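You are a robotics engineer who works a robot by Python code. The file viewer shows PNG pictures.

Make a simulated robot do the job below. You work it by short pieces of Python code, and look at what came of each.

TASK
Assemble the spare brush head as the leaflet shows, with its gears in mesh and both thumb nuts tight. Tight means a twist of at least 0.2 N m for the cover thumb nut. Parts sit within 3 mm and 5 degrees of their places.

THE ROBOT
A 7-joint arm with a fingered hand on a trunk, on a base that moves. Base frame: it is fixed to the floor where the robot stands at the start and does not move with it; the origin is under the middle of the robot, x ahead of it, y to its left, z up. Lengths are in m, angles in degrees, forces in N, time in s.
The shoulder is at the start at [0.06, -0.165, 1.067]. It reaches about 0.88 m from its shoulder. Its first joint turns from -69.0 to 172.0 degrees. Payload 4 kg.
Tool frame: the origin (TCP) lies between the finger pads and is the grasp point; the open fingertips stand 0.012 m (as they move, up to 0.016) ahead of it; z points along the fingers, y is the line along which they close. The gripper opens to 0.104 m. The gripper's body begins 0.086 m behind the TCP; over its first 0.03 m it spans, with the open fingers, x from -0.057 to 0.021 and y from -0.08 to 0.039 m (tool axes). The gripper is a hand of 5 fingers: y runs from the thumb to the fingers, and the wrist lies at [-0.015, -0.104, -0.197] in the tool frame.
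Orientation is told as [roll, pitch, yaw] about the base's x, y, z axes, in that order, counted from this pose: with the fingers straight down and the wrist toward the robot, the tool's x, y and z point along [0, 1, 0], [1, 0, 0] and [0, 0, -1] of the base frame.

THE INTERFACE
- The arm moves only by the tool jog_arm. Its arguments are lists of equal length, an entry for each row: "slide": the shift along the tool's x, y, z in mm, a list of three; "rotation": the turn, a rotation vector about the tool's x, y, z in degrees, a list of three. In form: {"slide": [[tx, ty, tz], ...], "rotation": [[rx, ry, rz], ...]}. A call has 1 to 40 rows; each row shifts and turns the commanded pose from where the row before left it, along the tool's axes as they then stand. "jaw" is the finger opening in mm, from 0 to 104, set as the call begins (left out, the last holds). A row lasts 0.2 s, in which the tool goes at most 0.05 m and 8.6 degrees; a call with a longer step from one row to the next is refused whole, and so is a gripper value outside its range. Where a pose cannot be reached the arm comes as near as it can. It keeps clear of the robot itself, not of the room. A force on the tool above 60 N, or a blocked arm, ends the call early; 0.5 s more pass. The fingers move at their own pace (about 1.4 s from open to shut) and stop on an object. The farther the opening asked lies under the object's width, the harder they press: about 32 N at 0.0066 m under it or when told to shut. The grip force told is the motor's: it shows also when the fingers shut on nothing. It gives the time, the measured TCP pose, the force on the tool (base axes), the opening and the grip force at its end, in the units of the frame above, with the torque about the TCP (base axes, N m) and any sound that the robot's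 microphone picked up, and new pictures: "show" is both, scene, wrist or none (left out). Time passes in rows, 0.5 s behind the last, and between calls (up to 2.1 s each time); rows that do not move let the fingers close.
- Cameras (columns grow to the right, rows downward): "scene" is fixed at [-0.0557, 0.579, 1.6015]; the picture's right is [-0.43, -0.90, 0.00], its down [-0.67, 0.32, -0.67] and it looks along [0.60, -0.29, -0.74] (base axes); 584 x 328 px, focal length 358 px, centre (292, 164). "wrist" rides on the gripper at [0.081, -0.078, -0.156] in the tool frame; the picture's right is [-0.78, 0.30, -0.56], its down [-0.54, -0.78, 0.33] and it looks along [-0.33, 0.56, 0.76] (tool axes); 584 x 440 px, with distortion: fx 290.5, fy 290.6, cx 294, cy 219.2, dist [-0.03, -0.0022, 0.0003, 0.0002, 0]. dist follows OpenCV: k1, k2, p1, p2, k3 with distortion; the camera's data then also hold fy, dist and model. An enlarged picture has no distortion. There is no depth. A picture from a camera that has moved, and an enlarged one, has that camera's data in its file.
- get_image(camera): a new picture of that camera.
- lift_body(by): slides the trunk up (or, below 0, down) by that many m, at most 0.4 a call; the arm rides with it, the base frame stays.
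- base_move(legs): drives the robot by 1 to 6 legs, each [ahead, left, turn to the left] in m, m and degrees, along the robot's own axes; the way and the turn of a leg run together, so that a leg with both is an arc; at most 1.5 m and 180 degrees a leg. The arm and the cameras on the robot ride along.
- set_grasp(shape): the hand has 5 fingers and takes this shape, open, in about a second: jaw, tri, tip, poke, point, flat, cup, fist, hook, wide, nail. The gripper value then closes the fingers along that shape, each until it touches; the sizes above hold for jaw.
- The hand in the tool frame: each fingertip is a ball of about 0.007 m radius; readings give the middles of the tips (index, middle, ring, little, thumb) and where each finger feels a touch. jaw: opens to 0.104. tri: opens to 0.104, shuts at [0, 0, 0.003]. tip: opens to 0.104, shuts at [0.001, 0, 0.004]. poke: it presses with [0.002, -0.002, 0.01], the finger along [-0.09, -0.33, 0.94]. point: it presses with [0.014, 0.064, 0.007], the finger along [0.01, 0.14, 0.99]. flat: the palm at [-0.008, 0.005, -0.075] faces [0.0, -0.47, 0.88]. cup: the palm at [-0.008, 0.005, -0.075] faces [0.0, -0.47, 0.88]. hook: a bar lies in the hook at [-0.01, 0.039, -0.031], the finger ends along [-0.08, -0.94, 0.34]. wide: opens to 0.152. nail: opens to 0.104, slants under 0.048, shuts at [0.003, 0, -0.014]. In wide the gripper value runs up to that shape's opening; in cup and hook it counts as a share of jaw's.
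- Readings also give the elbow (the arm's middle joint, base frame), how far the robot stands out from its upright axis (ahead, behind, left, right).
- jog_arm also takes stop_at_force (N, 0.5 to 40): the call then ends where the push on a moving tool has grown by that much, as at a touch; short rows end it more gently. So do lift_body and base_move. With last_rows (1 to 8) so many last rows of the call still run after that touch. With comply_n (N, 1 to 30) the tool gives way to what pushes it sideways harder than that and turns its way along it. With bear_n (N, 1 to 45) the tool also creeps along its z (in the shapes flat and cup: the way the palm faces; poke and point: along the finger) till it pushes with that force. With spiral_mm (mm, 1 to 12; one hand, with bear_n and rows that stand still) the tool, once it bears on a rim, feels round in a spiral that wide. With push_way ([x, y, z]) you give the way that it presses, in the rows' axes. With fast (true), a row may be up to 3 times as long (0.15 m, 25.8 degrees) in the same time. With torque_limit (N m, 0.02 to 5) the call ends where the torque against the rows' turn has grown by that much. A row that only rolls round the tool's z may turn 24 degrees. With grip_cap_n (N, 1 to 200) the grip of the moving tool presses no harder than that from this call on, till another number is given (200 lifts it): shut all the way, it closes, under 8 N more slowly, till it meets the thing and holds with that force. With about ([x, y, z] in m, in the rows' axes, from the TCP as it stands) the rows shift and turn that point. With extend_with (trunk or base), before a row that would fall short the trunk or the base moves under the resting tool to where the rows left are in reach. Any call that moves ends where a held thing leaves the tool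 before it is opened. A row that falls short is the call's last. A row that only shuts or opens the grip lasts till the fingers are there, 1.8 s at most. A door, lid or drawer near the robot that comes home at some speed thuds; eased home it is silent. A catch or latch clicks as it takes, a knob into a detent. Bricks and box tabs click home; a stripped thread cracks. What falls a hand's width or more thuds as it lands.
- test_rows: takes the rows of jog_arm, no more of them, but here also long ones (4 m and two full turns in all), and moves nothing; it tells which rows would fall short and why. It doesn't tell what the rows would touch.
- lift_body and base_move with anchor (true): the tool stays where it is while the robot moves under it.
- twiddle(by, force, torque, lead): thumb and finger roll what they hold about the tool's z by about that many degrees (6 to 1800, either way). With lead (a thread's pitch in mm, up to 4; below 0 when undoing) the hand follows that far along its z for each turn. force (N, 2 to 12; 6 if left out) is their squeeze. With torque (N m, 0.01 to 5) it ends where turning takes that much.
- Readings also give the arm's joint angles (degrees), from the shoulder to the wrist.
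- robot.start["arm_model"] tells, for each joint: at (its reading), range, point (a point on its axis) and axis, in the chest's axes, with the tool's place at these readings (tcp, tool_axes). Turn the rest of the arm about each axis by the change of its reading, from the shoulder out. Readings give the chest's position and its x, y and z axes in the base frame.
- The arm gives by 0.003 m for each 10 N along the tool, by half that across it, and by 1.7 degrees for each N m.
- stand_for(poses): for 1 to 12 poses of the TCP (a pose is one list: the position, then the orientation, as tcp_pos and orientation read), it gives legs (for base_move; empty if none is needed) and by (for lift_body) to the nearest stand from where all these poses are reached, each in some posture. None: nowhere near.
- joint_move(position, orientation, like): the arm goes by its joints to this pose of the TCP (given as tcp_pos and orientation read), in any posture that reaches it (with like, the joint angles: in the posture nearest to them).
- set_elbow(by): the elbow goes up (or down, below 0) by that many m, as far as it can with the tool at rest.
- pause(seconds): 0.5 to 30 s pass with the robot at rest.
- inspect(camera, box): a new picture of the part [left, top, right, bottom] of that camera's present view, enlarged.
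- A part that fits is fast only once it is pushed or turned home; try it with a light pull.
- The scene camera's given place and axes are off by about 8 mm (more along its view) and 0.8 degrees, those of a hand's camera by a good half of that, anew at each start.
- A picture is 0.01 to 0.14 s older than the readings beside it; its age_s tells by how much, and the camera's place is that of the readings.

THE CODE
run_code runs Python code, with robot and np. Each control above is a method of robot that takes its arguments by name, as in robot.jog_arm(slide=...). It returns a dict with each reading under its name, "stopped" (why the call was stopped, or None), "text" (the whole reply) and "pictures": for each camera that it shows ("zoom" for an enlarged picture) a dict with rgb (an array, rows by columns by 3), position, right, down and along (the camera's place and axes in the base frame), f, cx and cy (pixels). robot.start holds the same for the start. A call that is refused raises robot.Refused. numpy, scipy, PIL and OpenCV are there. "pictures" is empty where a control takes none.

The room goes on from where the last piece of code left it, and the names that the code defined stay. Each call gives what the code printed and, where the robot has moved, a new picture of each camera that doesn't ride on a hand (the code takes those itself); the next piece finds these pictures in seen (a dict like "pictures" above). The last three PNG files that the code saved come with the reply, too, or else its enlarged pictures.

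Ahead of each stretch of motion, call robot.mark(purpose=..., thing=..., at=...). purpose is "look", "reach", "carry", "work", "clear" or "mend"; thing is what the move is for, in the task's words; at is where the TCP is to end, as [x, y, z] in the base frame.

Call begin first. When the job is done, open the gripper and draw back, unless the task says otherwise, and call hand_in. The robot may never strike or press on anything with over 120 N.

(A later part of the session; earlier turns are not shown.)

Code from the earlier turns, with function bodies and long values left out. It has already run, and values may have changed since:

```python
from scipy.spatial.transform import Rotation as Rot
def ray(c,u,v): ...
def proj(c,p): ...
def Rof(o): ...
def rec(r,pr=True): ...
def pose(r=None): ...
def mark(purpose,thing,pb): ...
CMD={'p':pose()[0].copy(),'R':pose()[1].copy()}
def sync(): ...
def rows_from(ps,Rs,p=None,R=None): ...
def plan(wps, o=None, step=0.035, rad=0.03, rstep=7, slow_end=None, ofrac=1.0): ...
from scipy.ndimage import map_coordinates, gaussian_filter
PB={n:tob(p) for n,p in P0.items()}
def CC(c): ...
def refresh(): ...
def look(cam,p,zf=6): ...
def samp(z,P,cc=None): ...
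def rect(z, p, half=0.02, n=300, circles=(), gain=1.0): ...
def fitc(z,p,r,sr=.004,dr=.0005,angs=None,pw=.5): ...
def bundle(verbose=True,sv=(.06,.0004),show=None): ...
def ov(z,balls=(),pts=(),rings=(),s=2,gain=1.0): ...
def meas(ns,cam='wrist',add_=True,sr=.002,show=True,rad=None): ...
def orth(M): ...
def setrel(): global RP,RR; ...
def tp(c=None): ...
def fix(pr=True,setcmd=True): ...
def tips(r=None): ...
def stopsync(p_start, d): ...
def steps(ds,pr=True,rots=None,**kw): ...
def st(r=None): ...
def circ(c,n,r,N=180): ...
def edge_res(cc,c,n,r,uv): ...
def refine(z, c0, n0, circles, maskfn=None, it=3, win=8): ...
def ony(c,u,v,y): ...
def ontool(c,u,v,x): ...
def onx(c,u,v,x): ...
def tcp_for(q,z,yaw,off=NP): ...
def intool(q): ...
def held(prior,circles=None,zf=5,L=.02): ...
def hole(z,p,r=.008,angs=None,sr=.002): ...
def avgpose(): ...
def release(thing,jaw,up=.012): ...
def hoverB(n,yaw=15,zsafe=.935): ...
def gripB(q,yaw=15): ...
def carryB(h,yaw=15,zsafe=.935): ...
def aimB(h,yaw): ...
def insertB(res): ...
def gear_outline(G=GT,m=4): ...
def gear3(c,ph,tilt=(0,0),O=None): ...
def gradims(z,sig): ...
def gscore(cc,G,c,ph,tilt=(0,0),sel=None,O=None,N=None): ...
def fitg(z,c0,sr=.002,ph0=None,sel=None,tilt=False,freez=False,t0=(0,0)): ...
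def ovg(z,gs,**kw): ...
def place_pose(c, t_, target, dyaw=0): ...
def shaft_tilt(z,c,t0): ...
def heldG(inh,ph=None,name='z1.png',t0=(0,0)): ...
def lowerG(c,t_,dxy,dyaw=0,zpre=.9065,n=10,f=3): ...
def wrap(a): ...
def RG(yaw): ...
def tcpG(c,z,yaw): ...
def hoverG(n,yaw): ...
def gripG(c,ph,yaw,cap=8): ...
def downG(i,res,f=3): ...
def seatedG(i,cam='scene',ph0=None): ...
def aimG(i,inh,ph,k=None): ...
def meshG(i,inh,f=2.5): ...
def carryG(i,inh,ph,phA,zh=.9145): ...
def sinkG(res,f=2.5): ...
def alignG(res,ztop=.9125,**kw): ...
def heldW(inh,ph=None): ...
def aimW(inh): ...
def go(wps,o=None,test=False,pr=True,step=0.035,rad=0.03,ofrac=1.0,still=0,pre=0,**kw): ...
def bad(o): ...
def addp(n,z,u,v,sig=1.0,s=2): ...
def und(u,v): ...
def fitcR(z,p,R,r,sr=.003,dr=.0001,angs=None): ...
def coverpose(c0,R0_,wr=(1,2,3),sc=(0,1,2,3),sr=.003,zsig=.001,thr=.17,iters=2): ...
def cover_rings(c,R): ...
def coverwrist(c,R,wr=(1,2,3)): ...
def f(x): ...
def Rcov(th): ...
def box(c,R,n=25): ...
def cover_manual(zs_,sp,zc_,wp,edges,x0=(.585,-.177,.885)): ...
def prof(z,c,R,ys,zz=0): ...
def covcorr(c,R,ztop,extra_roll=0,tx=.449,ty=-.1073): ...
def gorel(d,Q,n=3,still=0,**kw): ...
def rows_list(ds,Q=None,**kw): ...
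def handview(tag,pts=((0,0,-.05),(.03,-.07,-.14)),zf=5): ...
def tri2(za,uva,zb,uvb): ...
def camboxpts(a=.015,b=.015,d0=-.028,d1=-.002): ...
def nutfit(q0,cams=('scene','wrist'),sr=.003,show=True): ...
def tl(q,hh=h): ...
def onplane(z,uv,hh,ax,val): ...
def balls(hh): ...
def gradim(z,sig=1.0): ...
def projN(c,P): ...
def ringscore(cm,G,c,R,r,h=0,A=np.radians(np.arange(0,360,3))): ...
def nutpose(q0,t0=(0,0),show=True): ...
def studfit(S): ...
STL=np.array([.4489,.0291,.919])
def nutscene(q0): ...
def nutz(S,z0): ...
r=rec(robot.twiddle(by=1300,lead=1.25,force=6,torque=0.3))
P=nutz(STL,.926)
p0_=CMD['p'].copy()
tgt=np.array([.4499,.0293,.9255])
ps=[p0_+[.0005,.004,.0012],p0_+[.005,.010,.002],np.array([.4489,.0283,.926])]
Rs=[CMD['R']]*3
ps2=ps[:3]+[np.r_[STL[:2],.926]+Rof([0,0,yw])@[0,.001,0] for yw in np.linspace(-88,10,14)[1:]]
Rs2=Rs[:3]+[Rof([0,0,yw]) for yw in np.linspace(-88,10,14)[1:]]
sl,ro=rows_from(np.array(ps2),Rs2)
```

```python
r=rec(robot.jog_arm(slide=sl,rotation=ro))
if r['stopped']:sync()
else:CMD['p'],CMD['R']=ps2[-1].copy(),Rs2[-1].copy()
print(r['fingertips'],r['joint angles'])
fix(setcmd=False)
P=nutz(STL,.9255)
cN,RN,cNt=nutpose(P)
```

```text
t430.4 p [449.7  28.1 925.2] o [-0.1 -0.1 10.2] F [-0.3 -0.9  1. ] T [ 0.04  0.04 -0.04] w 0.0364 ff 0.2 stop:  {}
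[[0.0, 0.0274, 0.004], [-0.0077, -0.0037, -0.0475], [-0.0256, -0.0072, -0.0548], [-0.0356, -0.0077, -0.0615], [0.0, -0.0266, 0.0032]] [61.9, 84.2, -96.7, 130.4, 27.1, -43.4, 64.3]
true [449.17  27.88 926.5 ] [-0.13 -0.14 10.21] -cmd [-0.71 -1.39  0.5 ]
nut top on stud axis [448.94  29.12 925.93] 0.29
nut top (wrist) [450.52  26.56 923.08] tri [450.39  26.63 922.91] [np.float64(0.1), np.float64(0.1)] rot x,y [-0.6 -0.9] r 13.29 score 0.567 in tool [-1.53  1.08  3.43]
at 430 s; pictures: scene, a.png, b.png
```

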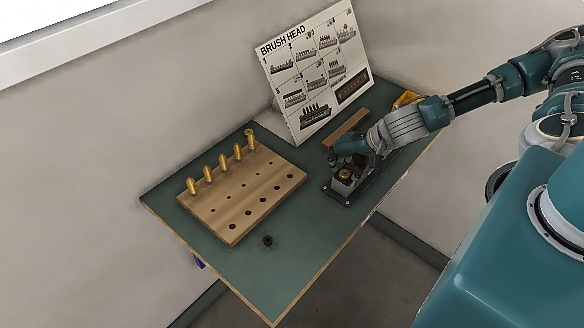

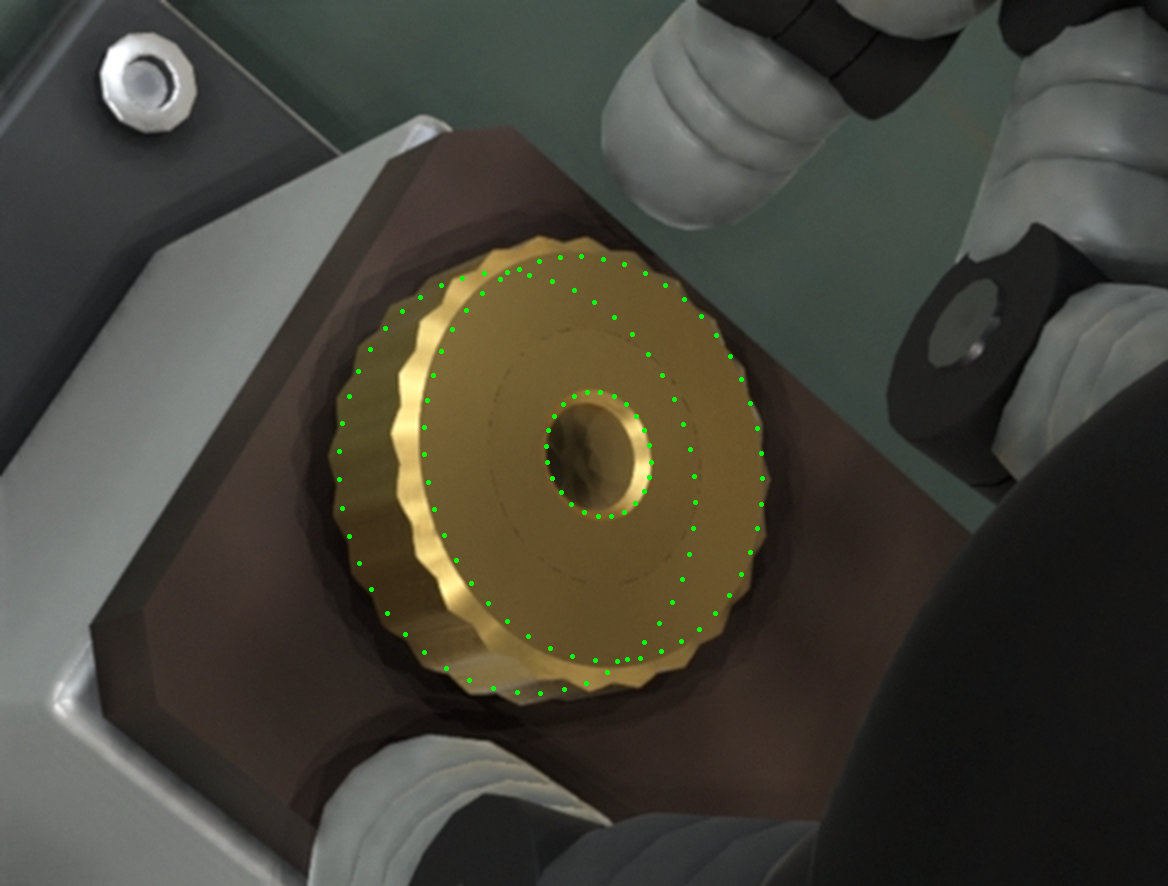

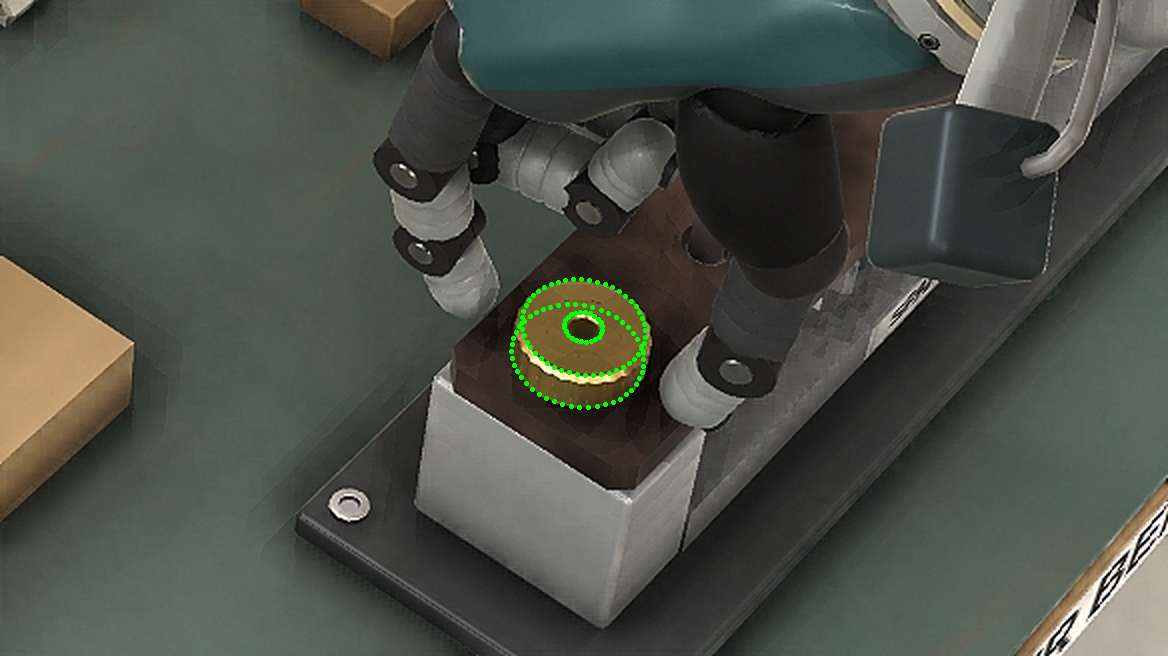

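```python
CMD['p'],CMD['R']=avgpose()
mark('reach','thumb nut',np.r_[STL[:2],.9255])
r=rows_list([[0,.0005,.006],[0,.0005,.008]])
r=rec(robot.set_grasp(shape='tri'))
CMD['p'],CMD['R']=avgpose()
d=np.r_[STL[:2],.9255]-CMD['p'];print(d)
r=rows_list([[d[0],d[1],0],[0,0,0],[0,0,0],[0,0,d[2]*.3],[0,0,d[2]*.3],[0,0,d[2]*.2],[0,0,d[2]*.2]],jaw=40,stop_at_force=3)
print(r['fingertips'])
fix(setcmd=False);P=np.r_[STL[:2],.9259];o=nutfit(P,cams=('wrist',),show=False);print('nut in tool',intool(o['wrist']),np.round(pose()[1].T@(P-pose()[0])*1000,2))
ov(look('wrist',P,3.5),gain=1.2).save('a.png');ov(look('scene',P,6),gain=1.2).save('b.png')
```

```text
t431.3 p [449.7  31.1 938.9] o [-0.1 -0.2 10. ] F [ 0.8 -0.4  0.1] T [0.01 0.03 0.  ] w 0.0364 ff 0.0 stop:  {}
t432.2 p [449.7  31.1 938.7] o [ 0.  -0.2 10. ] F [-0.2 -0.1  0.5] T [-0.03 -0.04 -0.01] w 0.0982 ff 0.0 stop:  {}
[-0.0005 -0.0004 -0.0071]
t435.0 p [448.7  30.  932.4] o [ 0.  -0.2 10. ] F [ 0.5  0.7 -0.4] T [ 0.02 -0.01  0.  ] w 0.04 ff 0.1 stop:  {}
[[0.0086, 0.0274, 0.0044], [-0.0096, 0.0274, 0.0038], [-0.0256, -0.0072, -0.0548], [-0.0366, -0.008, -0.0612], [-0.0001, -0.0283, 0.0032]]
true [447.64  31.68 931.97] [ 0.1  -0.21  9.93] -cmd [-1.26  2.58  6.47]
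wrist [447.3   31.38 925.9 ] 3.96 0.33
nut in tool [-0.25 -0.41  6.07] [-0.89  0.04  6.5 ]
at 435 s; pictures: scene, a.png, b.png
```

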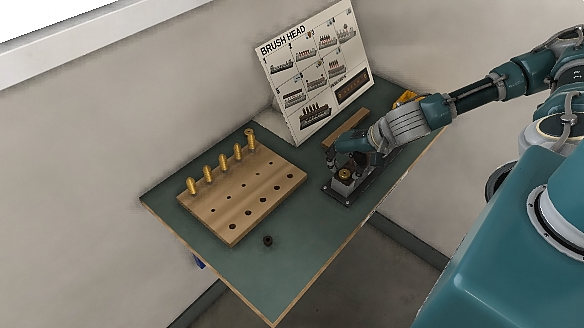

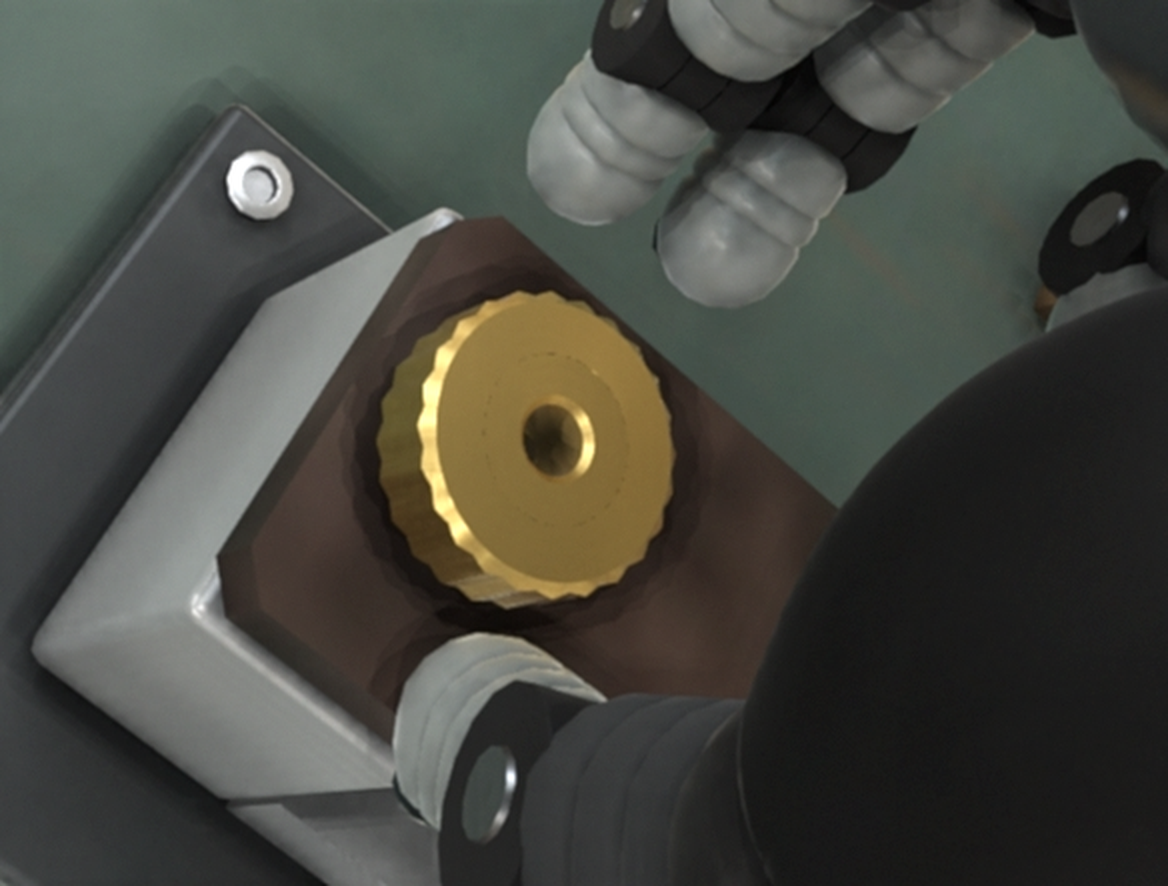

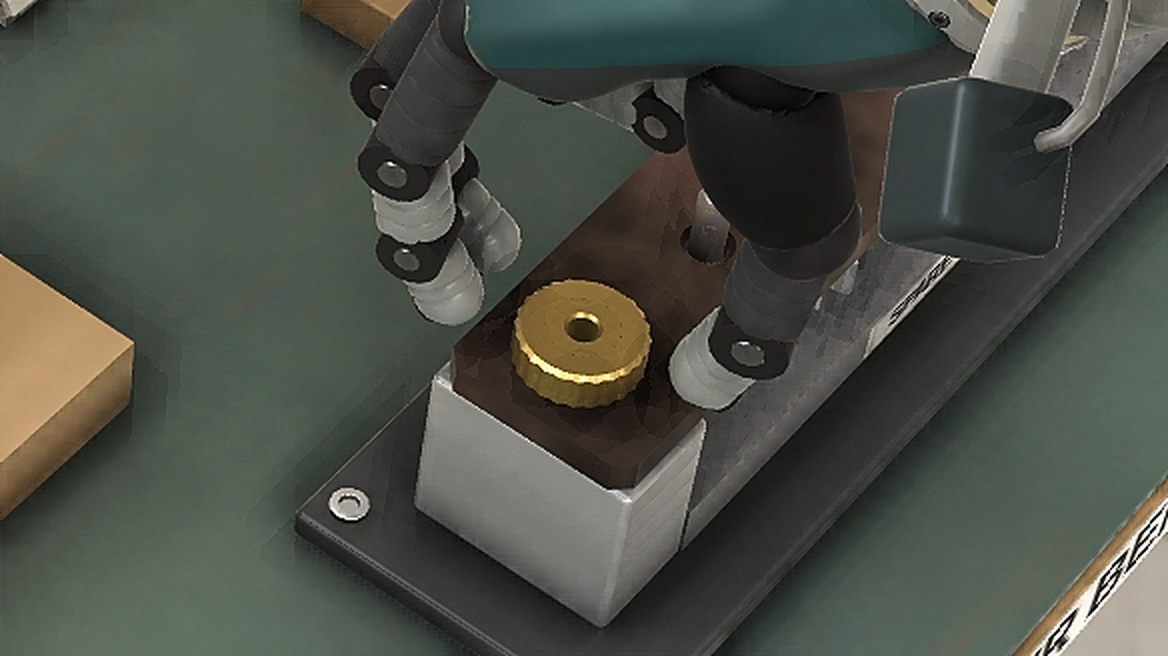

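```python
def avgpose():
    refresh();p1,R1=tp();p2,R2=pose();return (p1+p2)/2,orth(R1*2+R2)
CMD['p'],CMD['R']=avgpose()
r=rows_list([[0,-.0002,-.003],[0,0,-.002],[0,0,-.0015]],stop_at_force=3)
r=rec(robot.jog_arm(slide=[[0,0,0]],rotation=[[0,0,0]],jaw=0,grip_cap_n=25));print(r['fingertips'])
fix(setcmd=False)
def knurl(P,show=False):
    z=look('wrist',P,5);q,_,_=fitc(z,P,.004,sr=.003,dr=.0001)
    A=np.radians(np.arange(0,360,.5));cm=CC(z);v=cm['position']-q;a0=np.arctan2(v[1],v[0])
    I=samp(z,q+np.stack([.0135*np.cos(A),.0135*np.sin(A),-.0005+0*A],1)).sum(1);I=np.log(I+20)
    w=np.exp(-(np.angle(np.exp(1j*(A-a0-.35)))/.45)**2);Ih=I-gaussian_filter(I,15,mode='wrap')
    c_=(Ih*w*np.exp(-24j*A)).sum();return round(float(-np.degrees(np.angle(c_))/24%15),1),round(float(abs(c_)),1),z,q
k=knurl(P);print(k[:2]);rect(k[2],k[3],.02,600).save('b.png')
ov(look('wrist',P,3.5),gain=1.2).save('a.png')
```

```text
t436.0 p [449.1  30.4 924.6] o [-0.1 -0.2 10. ] F [ 0.1 -0.2 -0.1] T [-0.03  0.    0.01] w 0.04 ff 0.0 stop:  {}
t437.4 p [447.9  29.3 924.6] o [ 0.  -0.1 10. ] F [-1.3 -0.2  1. ] T [ 0.   -0.02  0.06] w 0.0207 ff 18.2 stop:  {'mean force': [-0.07, 0.13, 0.13], 'touch': [[0.0073, 0.0134, 0.0039], [-0.0079, 0.0108, 0.003], None, None, [0.0002, -0.0132, 0.0026]]}
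[[0.0087, 0.0156, 0.0042], [-0.0087, 0.0151, 0.0024], [-0.025, -0.007, -0.0578], [-0.0356, -0.0081, -0.065], [-0.0008, -0.0179, 0.0032]]
true [448.4   29.97 926.41] [ 0.09 -0.16 10.1 ] -cmd [ 0.23 -0.65  0.73]
(14.5, 4.3)
at 437 s; pictures: scene, b.png, a.png
```

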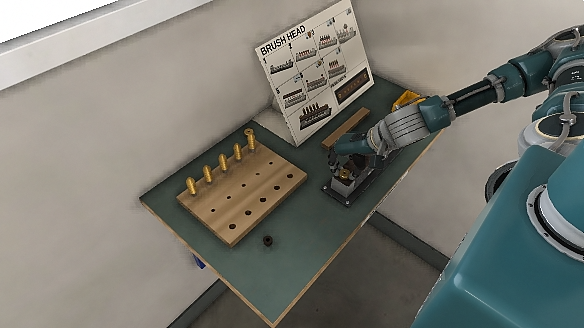

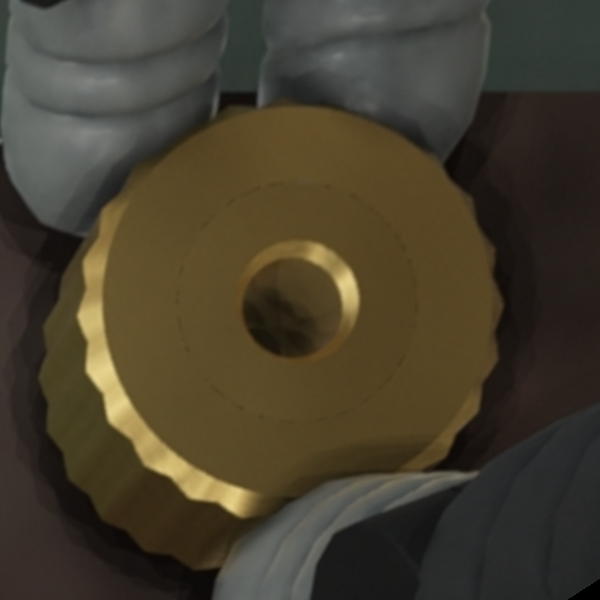

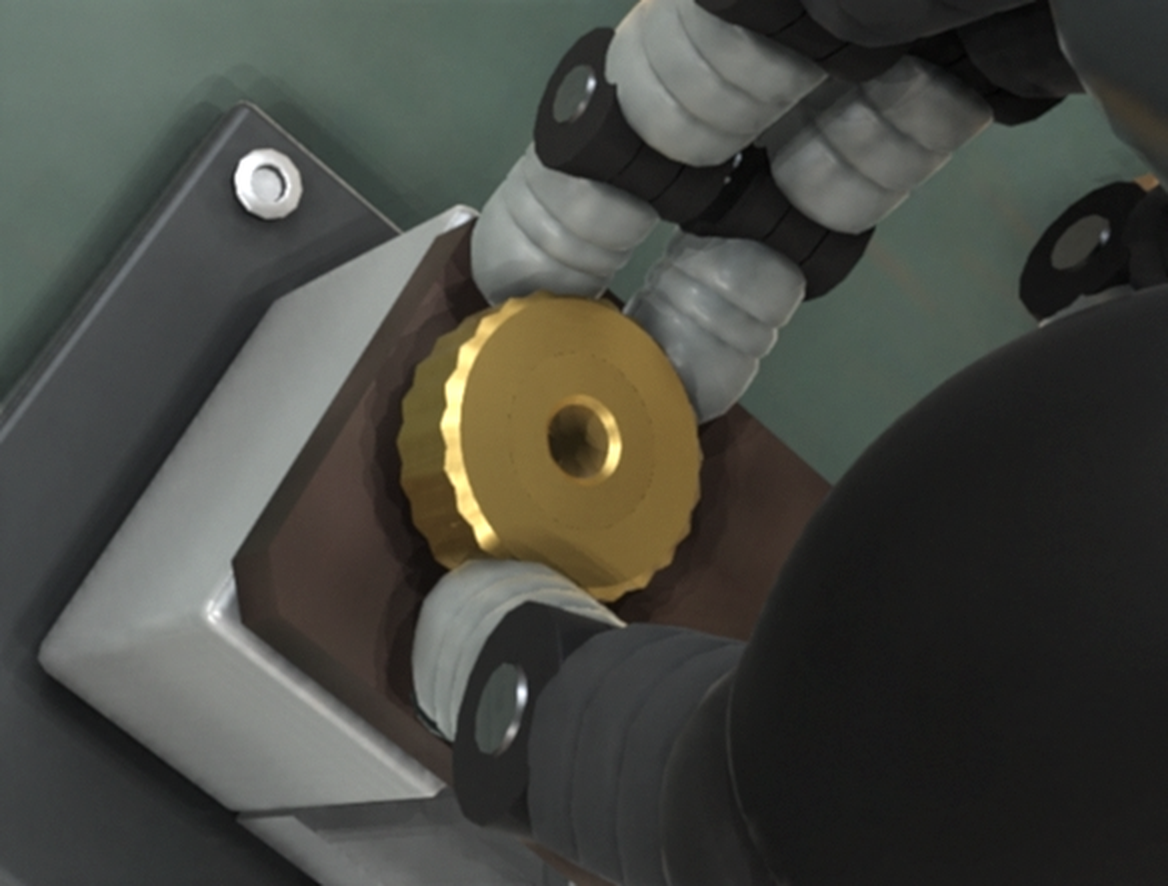

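```python
mark('work','thumb nut',np.r_[STL[:2],.9255])
r=rec(robot.jog_arm(slide=[[0,0,0]]*20,rotation=[[0,0,3]]*20,torque_limit=.33));print(r['text'])
fix(setcmd=False);CMD['p'],CMD['R']=avgpose()
k=knurl(P);print(k[:2]);rect(k[2],k[3],.02,600).save('b.png')
ov(look('wrist',P,3.5),gain=1.2).save('a.png')
```

```text
t443.1 p [446.4  28.4 925.6] o [  0.    0.  -49.4] F [-5.4 -3.3 -0.2] T [-0.   -0.09  0.32] w 0.0156 ff 25.1 stop:  {'touch': [[0.0063, 0.0128, 0.0038], [-0.0071, 0.0091, 0.0026], None, None, [0.0009, -0.0146, 0.0029]]}
clock: 443.1
tcp_pos: [0.3991, 0.202, 0.9256]
orientation: [0.0, 0.0, -26.2]
wrist_force: [-3.7, -5.2, -0.2]
torque: [0.03, -0.08, 0.32]
gripper_width: 0.0156
finger_force: 25.1
shape: tri
fingertips: [[0.0061, 0.0173, 0.0045], [-0.0096, 0.013, 0.0033], [-0.0255, -0.0042, -0.0651], [-0.0367, -0.0048, -0.071], [-0.0008, -0.0179, 0.0032]]
touch: [[0.0063, 0.0128, 0.0038], [-0.0071, 0.0091, 0.0026], -, -, [0.0009, -0.0146, 0.0029]]
joint angles: [61.8, 65.5, -94.5, 131.9, 29.0, -96.2, 122.6]
elbow: [0.3015, -0.0713, 1.206]
joints allow a turn about the tool's z of: [50.0, -80.0]
trunk travel left (down, up): [-0.782, 0.128]
robot x, y, heading: [-0.0641, 0.2759, 23.9]
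stands out: [0.44, 0.24, 0.24, 0.535]
chest position: [-0.0656, 0.2715, 1.2868]
chest axes: [[0.9158, 0.4016, -0.0006], [-0.4016, 0.9158, 0.0037], [0.002, -0.0032, 1.0]]
true [446.83  26.53 926.22] [ -0.02   0.02 -49.41] -cmd [-1.33 -4.1   0.54]
(0.6, 1.8)
at 443 s; pictures: scene, b.png, a.png
```

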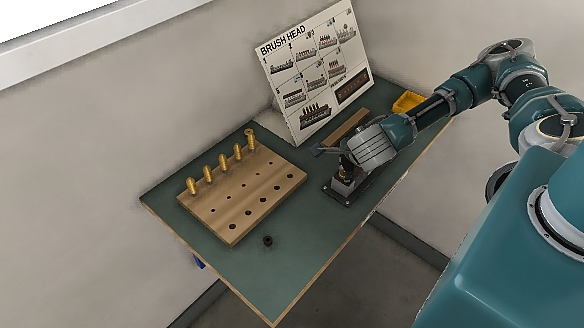

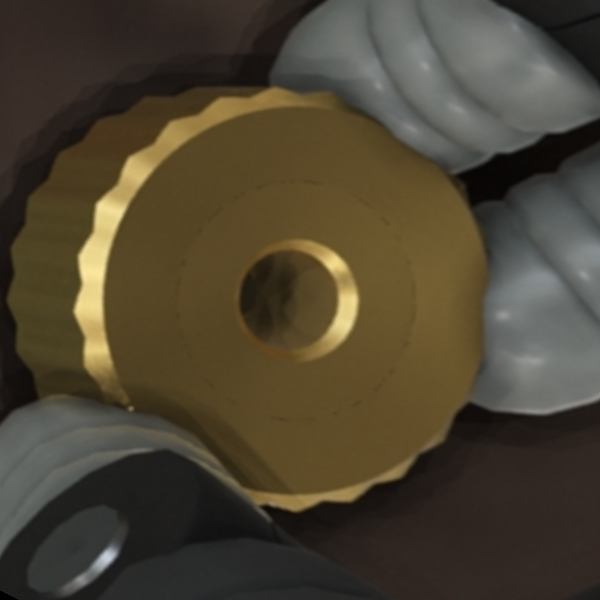

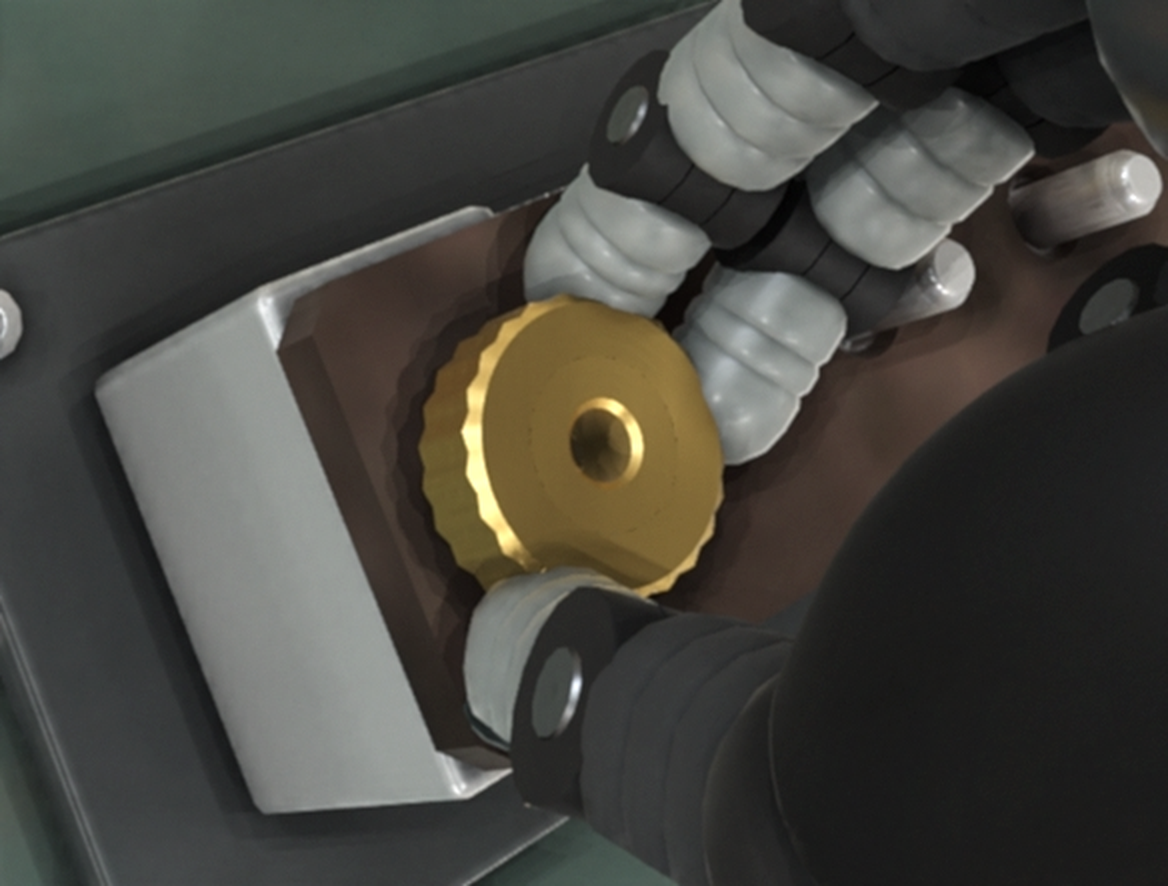

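```python
r=rec(robot.jog_arm(slide=[[0,0,0]]*3,rotation=[[0,0,3]]*3,torque_limit=.1));print(r['fingertips'])
fix(setcmd=False);CMD['p'],CMD['R']=avgpose()
k=knurl(P);print(k[:2]);rect(k[2],k[3],.02,600).save('b.png')
```

```text
t444.0 p [446.4  28.8 925.5] o [  0.    0.2 -58.4] F [-7.8 -2.3 -0.4] T [-0.02 -0.04  0.33] w 0.0157 ff 24.9 stop:  {'touch': [[0.0056, 0.0126, 0.0039], [-0.0068, 0.0087, 0.0025], None, None, [0.0003, -0.0133, 0.0027]]}
[[0.0061, 0.0173, 0.0045], [-0.0096, 0.013, 0.0033], [-0.0255, -0.0042, -0.0651], [-0.0367, -0.0048, -0.071], [-0.0021, -0.0185, 0.0029]]
true [446.34  26.81 925.51] [ -0.04   0.2  -58.47] -cmd [-0.28 -0.67 -0.4 ]
(9.9, 2.2)
at 444 s; pictures: scene, b.png
```

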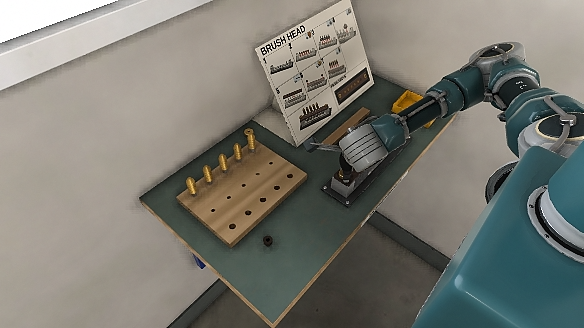

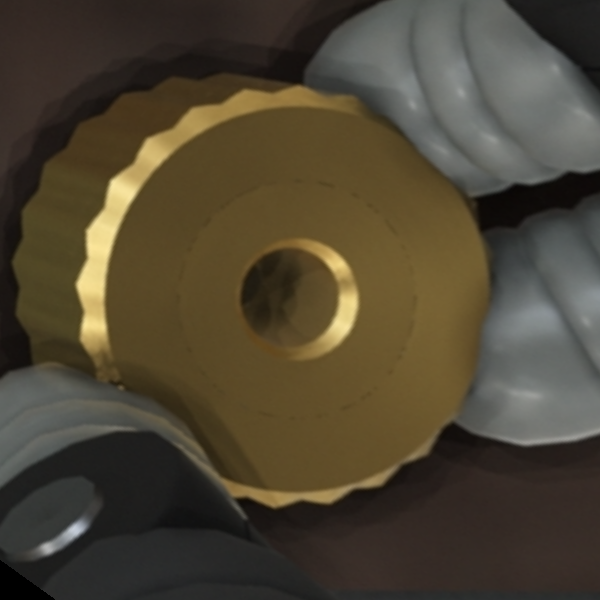

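```python
MOD={'tt':((.2,-27,3.4),7.5),'tn':((0,-28,9),4.5),'t1':((0,-30,-5),8),'tIP':((0,-35,-17.5),11.3),'t2':((0,-38,-34),10),'tMCP':((1,-41,-51),11.5),'th1':((2,-35,-70),16),'th2':((3,-32,-88),18),
 'it':((0,25,3.9),7),'in':((0,26,9),4.5),'iDIP':((1,31,-9),10),'iPIP':((2,38,-33),11),'iMCP':((10,27,-78),13),'mPIP':((-10,37,-26),11),'mDIP':((-9,8,-23),10),'rPIP':((-28,32,-36),11),'rDIP':((-26,5,-38),10),
 'lt':((-36.7,-7.6,-62.5),10),'lDIP':((-39,0,-46),10),'lPIP':((-45,21,-41),11),'lMCP':((-46,27,-78),13),'lMCP2':((-46,25,-92),13),'heel':((-40,-35,-115),18),'heel2':((-40,-62,-125),18),'heel3':((5,-62,-120),18),'back':((-42,-10,-112),17),'flange':((-15,-72,-150),42),'wrist':((-15,-104,-197),62)}
for i,q in enumerate(camboxpts(.012,.012,-.028,-.005)):MOD['cam%d'%i]=(tuple(q*1000),0)
MP=np.array([v[0] for v in MOD.values()],float);MR=np.array([v[1] for v in MOD.values()],float);MN=list(MOD)
def clear(p,R,brs=(1,2,3,4,5),extra=()):
    Q=p*1000+MP@R.T;out={}
    def put(n,d):i=np.argmin(d-MR);out[n]=(round(float((d-MR)[i]),1),MN[i])
    put('wall',829.5-Q[:,0])
    dd=np.maximum(np.maximum(np.array([543,58,850])-Q,Q-np.array([742,338,871.5])),0);put('tray',np.linalg.norm(dd,axis=1))
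    u=np.array([.588,0,1])/np.hypot(.588,1);nrm=np.array([u[2],0,-u[0]]);D=Q-np.array([641.6,0,852]);s=D@u;w=D@nrm
    put('leaf',np.sqrt(np.maximum(np.maximum(-s,s-340),0)**2+np.maximum(np.maximum(-w,w-6),0)**2+np.maximum(Q[:,1]+13,0)**2))
    best=np.full(len(Q),1e9)
    for c in [PB['br%d'%b]*1000+[0,0,1] for b in brs]+list(extra):
        for dz,rr in [(-4,5),(-9,7.3),(-15,9.7)]+[(-k,9.7) for k in range(20,70,5)]:best=np.minimum(best,np.linalg.norm(Q-(c+[0,0,dz]),axis=1)-rr)
    put('brush',best);return out
def pathclear(ps,Rs,**kw):
    res={}
    for i,(p,R) in enumerate(zip(ps,Rs)):
        for k,v in clear(p,R,**kw).items():
            if k not in res or v[0]<res[k][0]:res[k]=v+(i,)
    return res
sv=dict(CMD);CMD['p']=np.array([.452,.031,.96]);CMD['R']=Rof([0,0,-56])
W=[[.60,.06,.975],[.765,.07,.974],[.778,.066,.925],[.781,.054,.894],[.7845,.0416,.886]]
ps,Rs=plan(W,[0,0,-50],.01,.02,ofrac=.5);print(pathclear(ps,Rs));print(clear(np.array([.7851,.0416,.864]),Rof([0,0,-50])))
CMD.update(sv)
```

```text
{'wall': (7.0, 'iMCP', 57), 'tray': (20.1, 'tt', 57), 'leaf': (17.7, 'lMCP', 43), 'brush': (18.3, 'tn', 36)}
{'wall': (6.4, 'iMCP'), 'tray': (11.6, 'tIP'), 'leaf': (24.3, 'back'), 'brush': (30.8, 'flange')}
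at 444 s; pictures: none, as the robot has not moved
```

```python
mark('clear','thumb nut',np.array([.452,.031,.955]))
CMD['p'],CMD['R']=avgpose()
r=go([CMD['p']+[.001,.001,.012],[.452,.031,.955]],step=.015,rad=.004,pre=3,jaw=48)
r=rec(robot.set_grasp(shape='tip'))
CMD['p'],CMD['R']=avgpose()
P1=nutz(STL,.9255)
o=nutfit(PB['nut2'],cams=('scene',),show=False)
assert np.linalg.norm(o['scene']-PB['nut2'])<.003
mark('reach','thumb nut',PB['nut2']+[0,0,-.001])
W=[[.60,.06,.977],[.765,.07,.976],[.778,.066,.93],[.781,.054,.897],[.783,.0416,.887]]
r=go(W,o=[0,0,-50],step=.035,rad=.02,ofrac=.5,jaw=36)
print(r['joint angles'],r['fingertips'])
fix(setcmd=False)
o=nutfit(PB['nut2'],cams=('wrist',),show=True)
print('nut in tool',intool(o['wrist']))
ov(look('scene',PB['nut2']+[0,0,.04],5),gain=1.3).save('a.png');ov(look('wrist',PB['nut2']+[0,0,.03],1.5),gain=1.3).save('b.png')
```

```text
t447.4 p [455.   32.6 956.3] o [  0.1  -0.1 -59. ] F [ 0.2 -0.8  0. ] T [ 0.    0.03 -0.04] w 0.0471 ff 0.0 stop:  {}
t448.4 p [454.8  32.7 956. ] o [  0.1  -0.2 -59. ] F [-1.2  0.1 -0.2] T [-0.01 -0.01  0.01] w 0.0952 ff 0.0 stop:  {}
nut top on stud axis [449.4   29.36 920.41] 0.12
scene [785.15  41.5  865.  ] 4.05 0.32
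t453.1 p [783.8  41.9 885.9] o [ -0.1   0.1 -50.1] F [-0.3  0.1  0.1] T [ 0.01 -0.01 -0.01] w 0.0374 ff 0.0 stop:  {}
[69.5, 22.0, -84.9, 44.4, 39.8, -67.9, 86.4] [[-0.0002, 0.0249, 0.0039], [-0.009, -0.0042, -0.0473], [-0.0243, -0.0071, -0.0554], [-0.0359, -0.0083, -0.0614], [0.0006, -0.0259, 0.0026]]
true [784.03  40.19 886.43] [ -0.13  -0.01 -49.89] -cmd [ 1.03 -1.41 -0.57]
wrist [785.35  39.81 865.  ] 3.96 0.32
nut in tool [ 0.81  1.14 21.43]
at 453 s; pictures: scene, m.png, a.png, b.png
```

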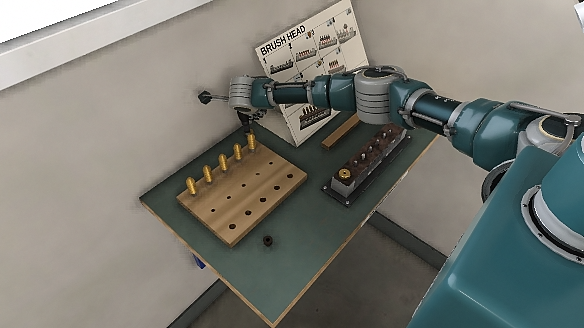

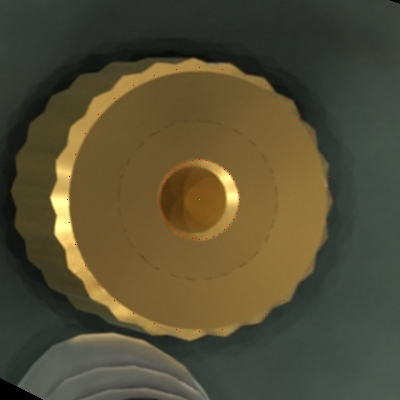

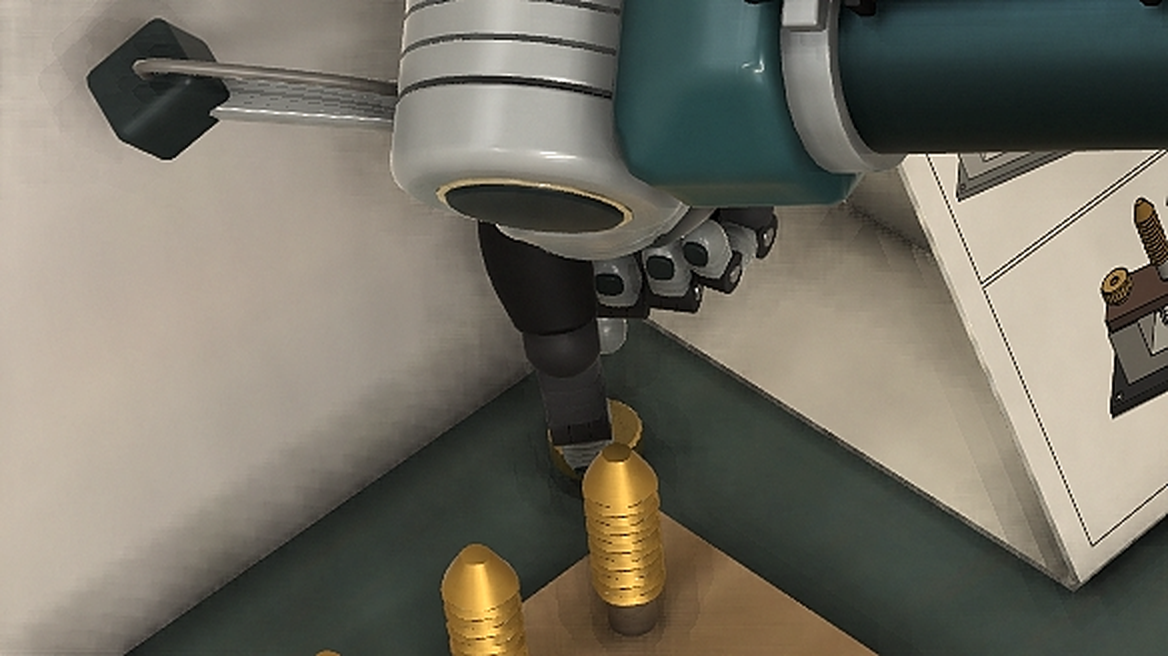

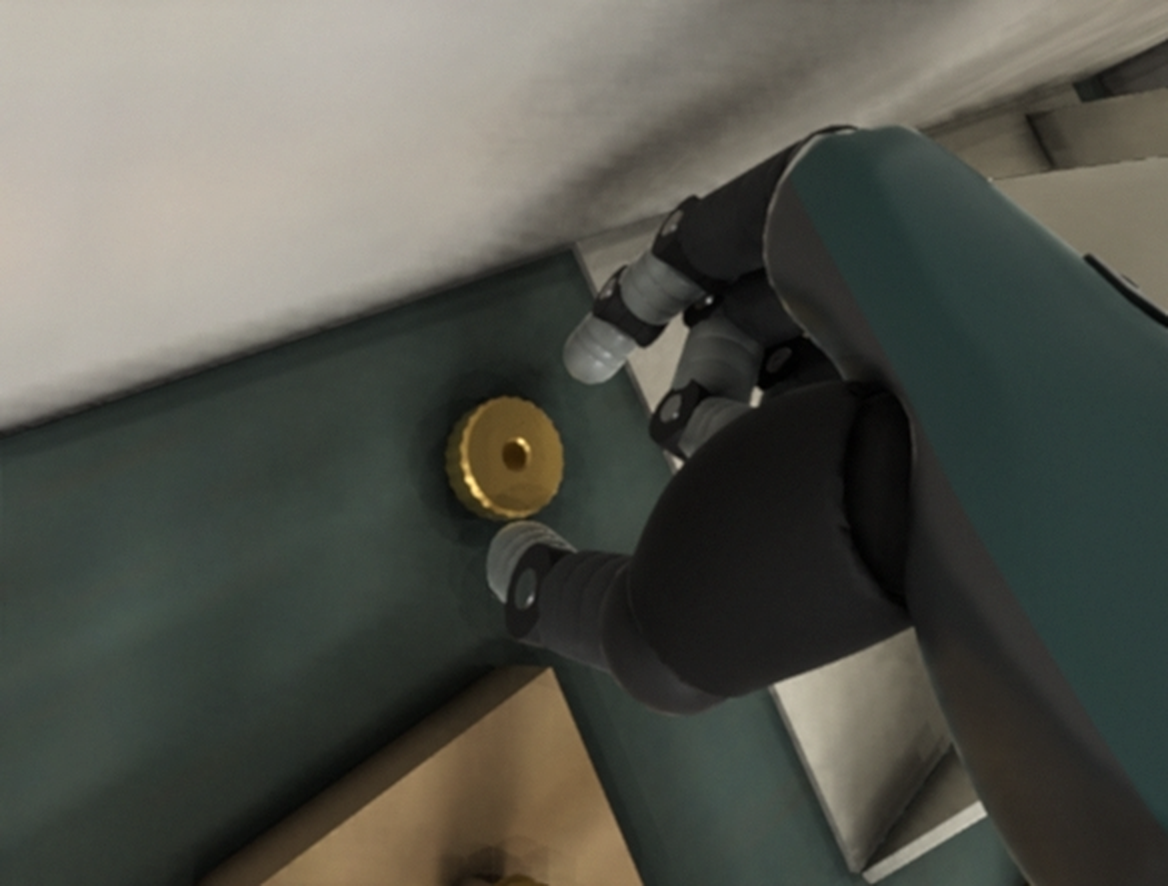

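```python
P1=nutz(STL,.9255)
r=rows_list([[.001,-.0006,-.004],[.0008,-.0005,-.004]]+[[0,0,-.0036]]*4,stop_at_force=2)
fix(setcmd=False)
o=nutfit(PB['nut2'],cams=('wrist',),show=False);e=intool(o['wrist']);print('nut in tool',e)
if not r['stopped'] and abs(e[0])<1.0 and abs(e[1]+1)<2 and abs(avgpose()[0][2]-.864)<.0013:
    r=rec(robot.jog_arm(slide=[[0,0,0]],rotation=[[0,0,0]],jaw=0,grip_cap_n=6));print(r['fingertips'])
    fix(setcmd=False);o=nutfit(PB['nut2'],cams=('wrist',),show=False);print('nut in tool',intool(o['wrist']))
ov(look('wrist',PB['nut2'],3.5),gain=1.3).save('b.png')
```

```text
nut top on stud axis [448.91  29.11 925.91] 0.35
t454.7 p [786.6  40.3 862.9] o [ -0.1   0.1 -50.1] F [-0.4 -0.2 -0.2] T [-0.02  0.01  0.  ] w 0.0374 ff 0.0 stop:  {}
true [786.73  41.03 862.83] [ -0.13   0.06 -49.98] -cmd [ 1.93  0.53 -1.77]
wrist [785.61  41.77 865.  ] 3.96 0.37
nut in tool [-0.39 -1.29 -2.17]
t456.2 p [786.2  40.  863. ] o [ -0.1   0.1 -50.1] F [ 0.6 -0.1  0.2] T [-0.02 -0.06  0.  ] w 0.0227 ff 6.2 stop:  {'mean force': [-0.01, 0.13, 0.15], 'touch': [[0.0004, 0.0139, 0.0042], None, None, None, [0.0, -0.0131, 0.0026]]}
[[-0.0003, 0.0181, 0.0037], [-0.0083, -0.0044, -0.0522], [-0.0253, -0.0074, -0.0606], [-0.0361, -0.0074, -0.0659], [0.0002, -0.0187, 0.0026]]
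true [786.27  40.72 863.  ] [ -0.13   0.01 -50.  ] -cmd [ 1.47  0.22 -1.6 ]
wrist [785.98  40.17 865.  ] 3.98 0.38
nut in tool [-0.58  0.24 -2.  ]
at 456 s; pictures: scene, b.png
```

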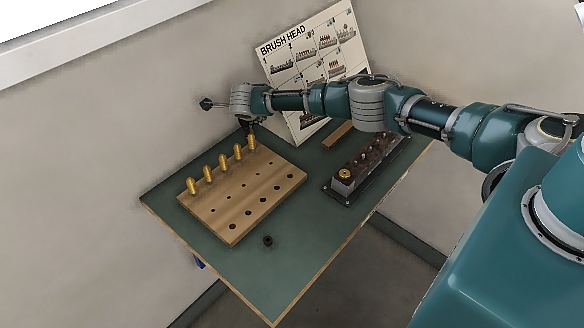

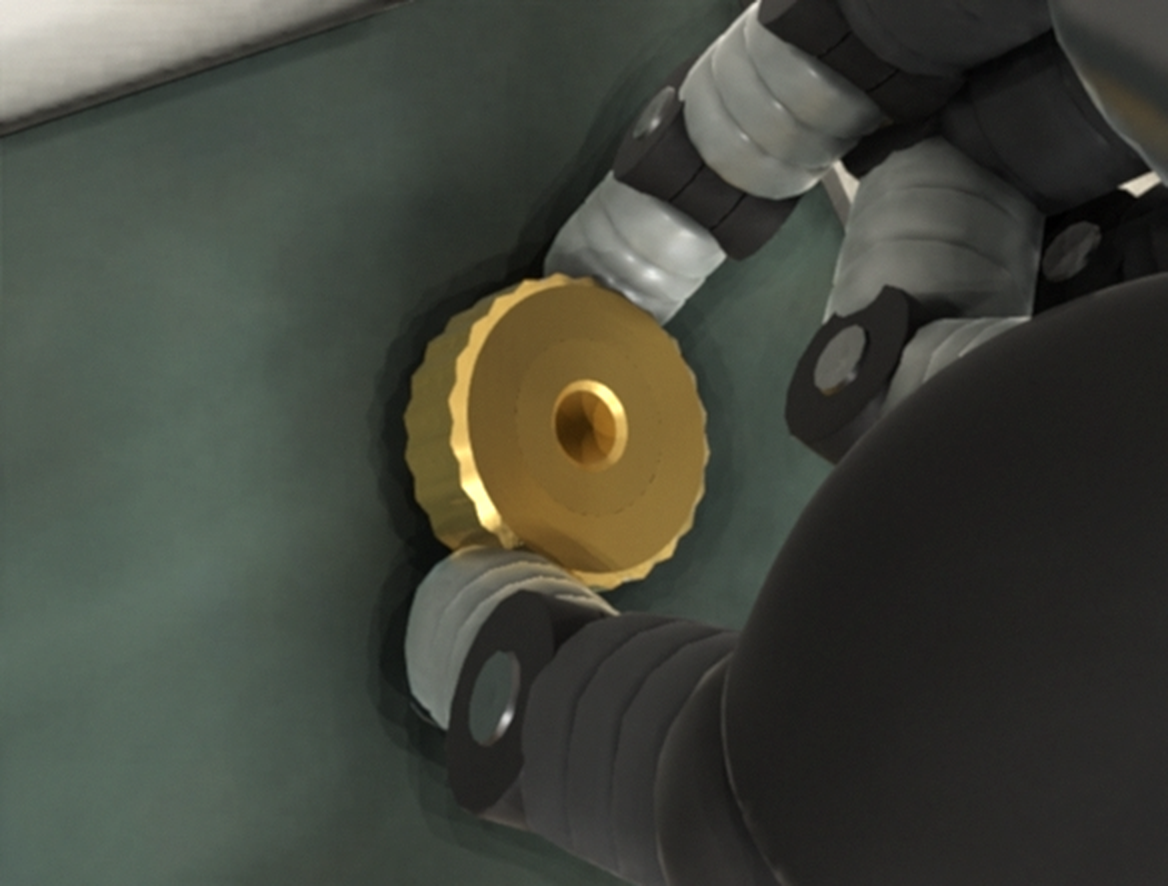

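```python
STR=np.array([.4491,-.2449,.919])
CMD['p'],CMD['R']=avgpose()
W=[[.785,.041,.887],[.781,.055,.90],[.778,.066,.93],[.765,.07,.98],[.62,.06,.985],[.49,-.18,.98],[.4495,-.2449,.958]]
# turn only once clear of the strip
ps,Rs=plan(W,None,.036,.02);n=len(ps);i0=int(np.argmax(ps[:,0]<.70));Ra=Rs[0];rv=Rot.from_matrix(Ra.T@Rof([0,0,-15])).as_rotvec()
Rs=[Ra@Rot.from_rotvec(rv*np.clip((i-i0)/(n-3-i0),0,1)).as_matrix() for i in range(n)]
print(n,pathclear(ps,Rs));sl,ro=rows_from(ps,Rs);tx=robot.test_rows(slide=sl,rotation=ro)['text'];print(tx,np.abs(ro).max())
assert tx.startswith('every') and min(v[0] for v in pathclear(ps,Rs).values())>4
mark('carry','thumb nut',STR+[0,0,.011])
r=rec(robot.jog_arm(slide=sl,rotation=ro));print(r['joint angles'],r['text'].split('joints allow')[1][:50])
if r['stopped']:sync()
else:CMD['p'],CMD['R']=ps[-1].copy(),Rs[-1].copy()
fix(setcmd=False);pT,RT=tp();NOFF=np.array([-.0004,-.0001,-.0018])
cN,RN,cNt=nutpose(pT+RT@NOFF);studfit(STR)
```

```text
24 {'wall': (5.5, 'iMCP', 0), 'tray': (16.5, 'tIP', 0), 'leaf': (17.5, 'lMCP2', 3), 'brush': (25.8, 'tIP', 3)}
every row is in reach
fingertips at the last pose, as now bent (base frame): [[0.526, -0.046, 0.953], [0.506, -0.057, 1.009], [0.505, -0.075, 1.017], [0.506, -0.086, 1.023], [0.49, -0.051, 0.954]] 2.69475997311405
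t462.2 p [ 447.3 -245.4  957.6] o [  0.3   0.  -15. ] F [ 0.8 -0.4 -1.1] T [ 0.02 -0.01 -0.02] w 0.0224 ff 6.1 stop:  {'touch': [[0.0004, 0.0139, 0.0041], None, None, None, [0.0004, -0.0124, 0.0031]]}
[63.3, 102.7, -92.2, 104.5, 64.9, -27.2, 35.5]  a turn about the tool's z of: [150.0, 0.0]
trunk 
true [ 448.   -244.91  957.22] [  0.33  -0.12 -15.04] -cmd [-1.5  -0.01 -0.78]
nut top (wrist) [ 448.45 -246.15  957.67] tri [ 448.48 -246.03  957.58] [np.float64(0.1), np.float64(0.1)] rot x,y [-1.2 -0. ] r 12.97 score 0.6 in tool [-1.08  0.75 -0.45]
scene top [ 449.19 -244.55  919.  ] 1.98 0.25 hole [ 448.94 -244.73  910.4 ] 4.83 0.19
wrist top [ 449.37 -244.67  919.  ] 1.99 0.32 hole [ 449.07 -244.58  910.4 ] 4.83 0.25
at 462 s; pictures: scene, a.png, b.png, m.png
```

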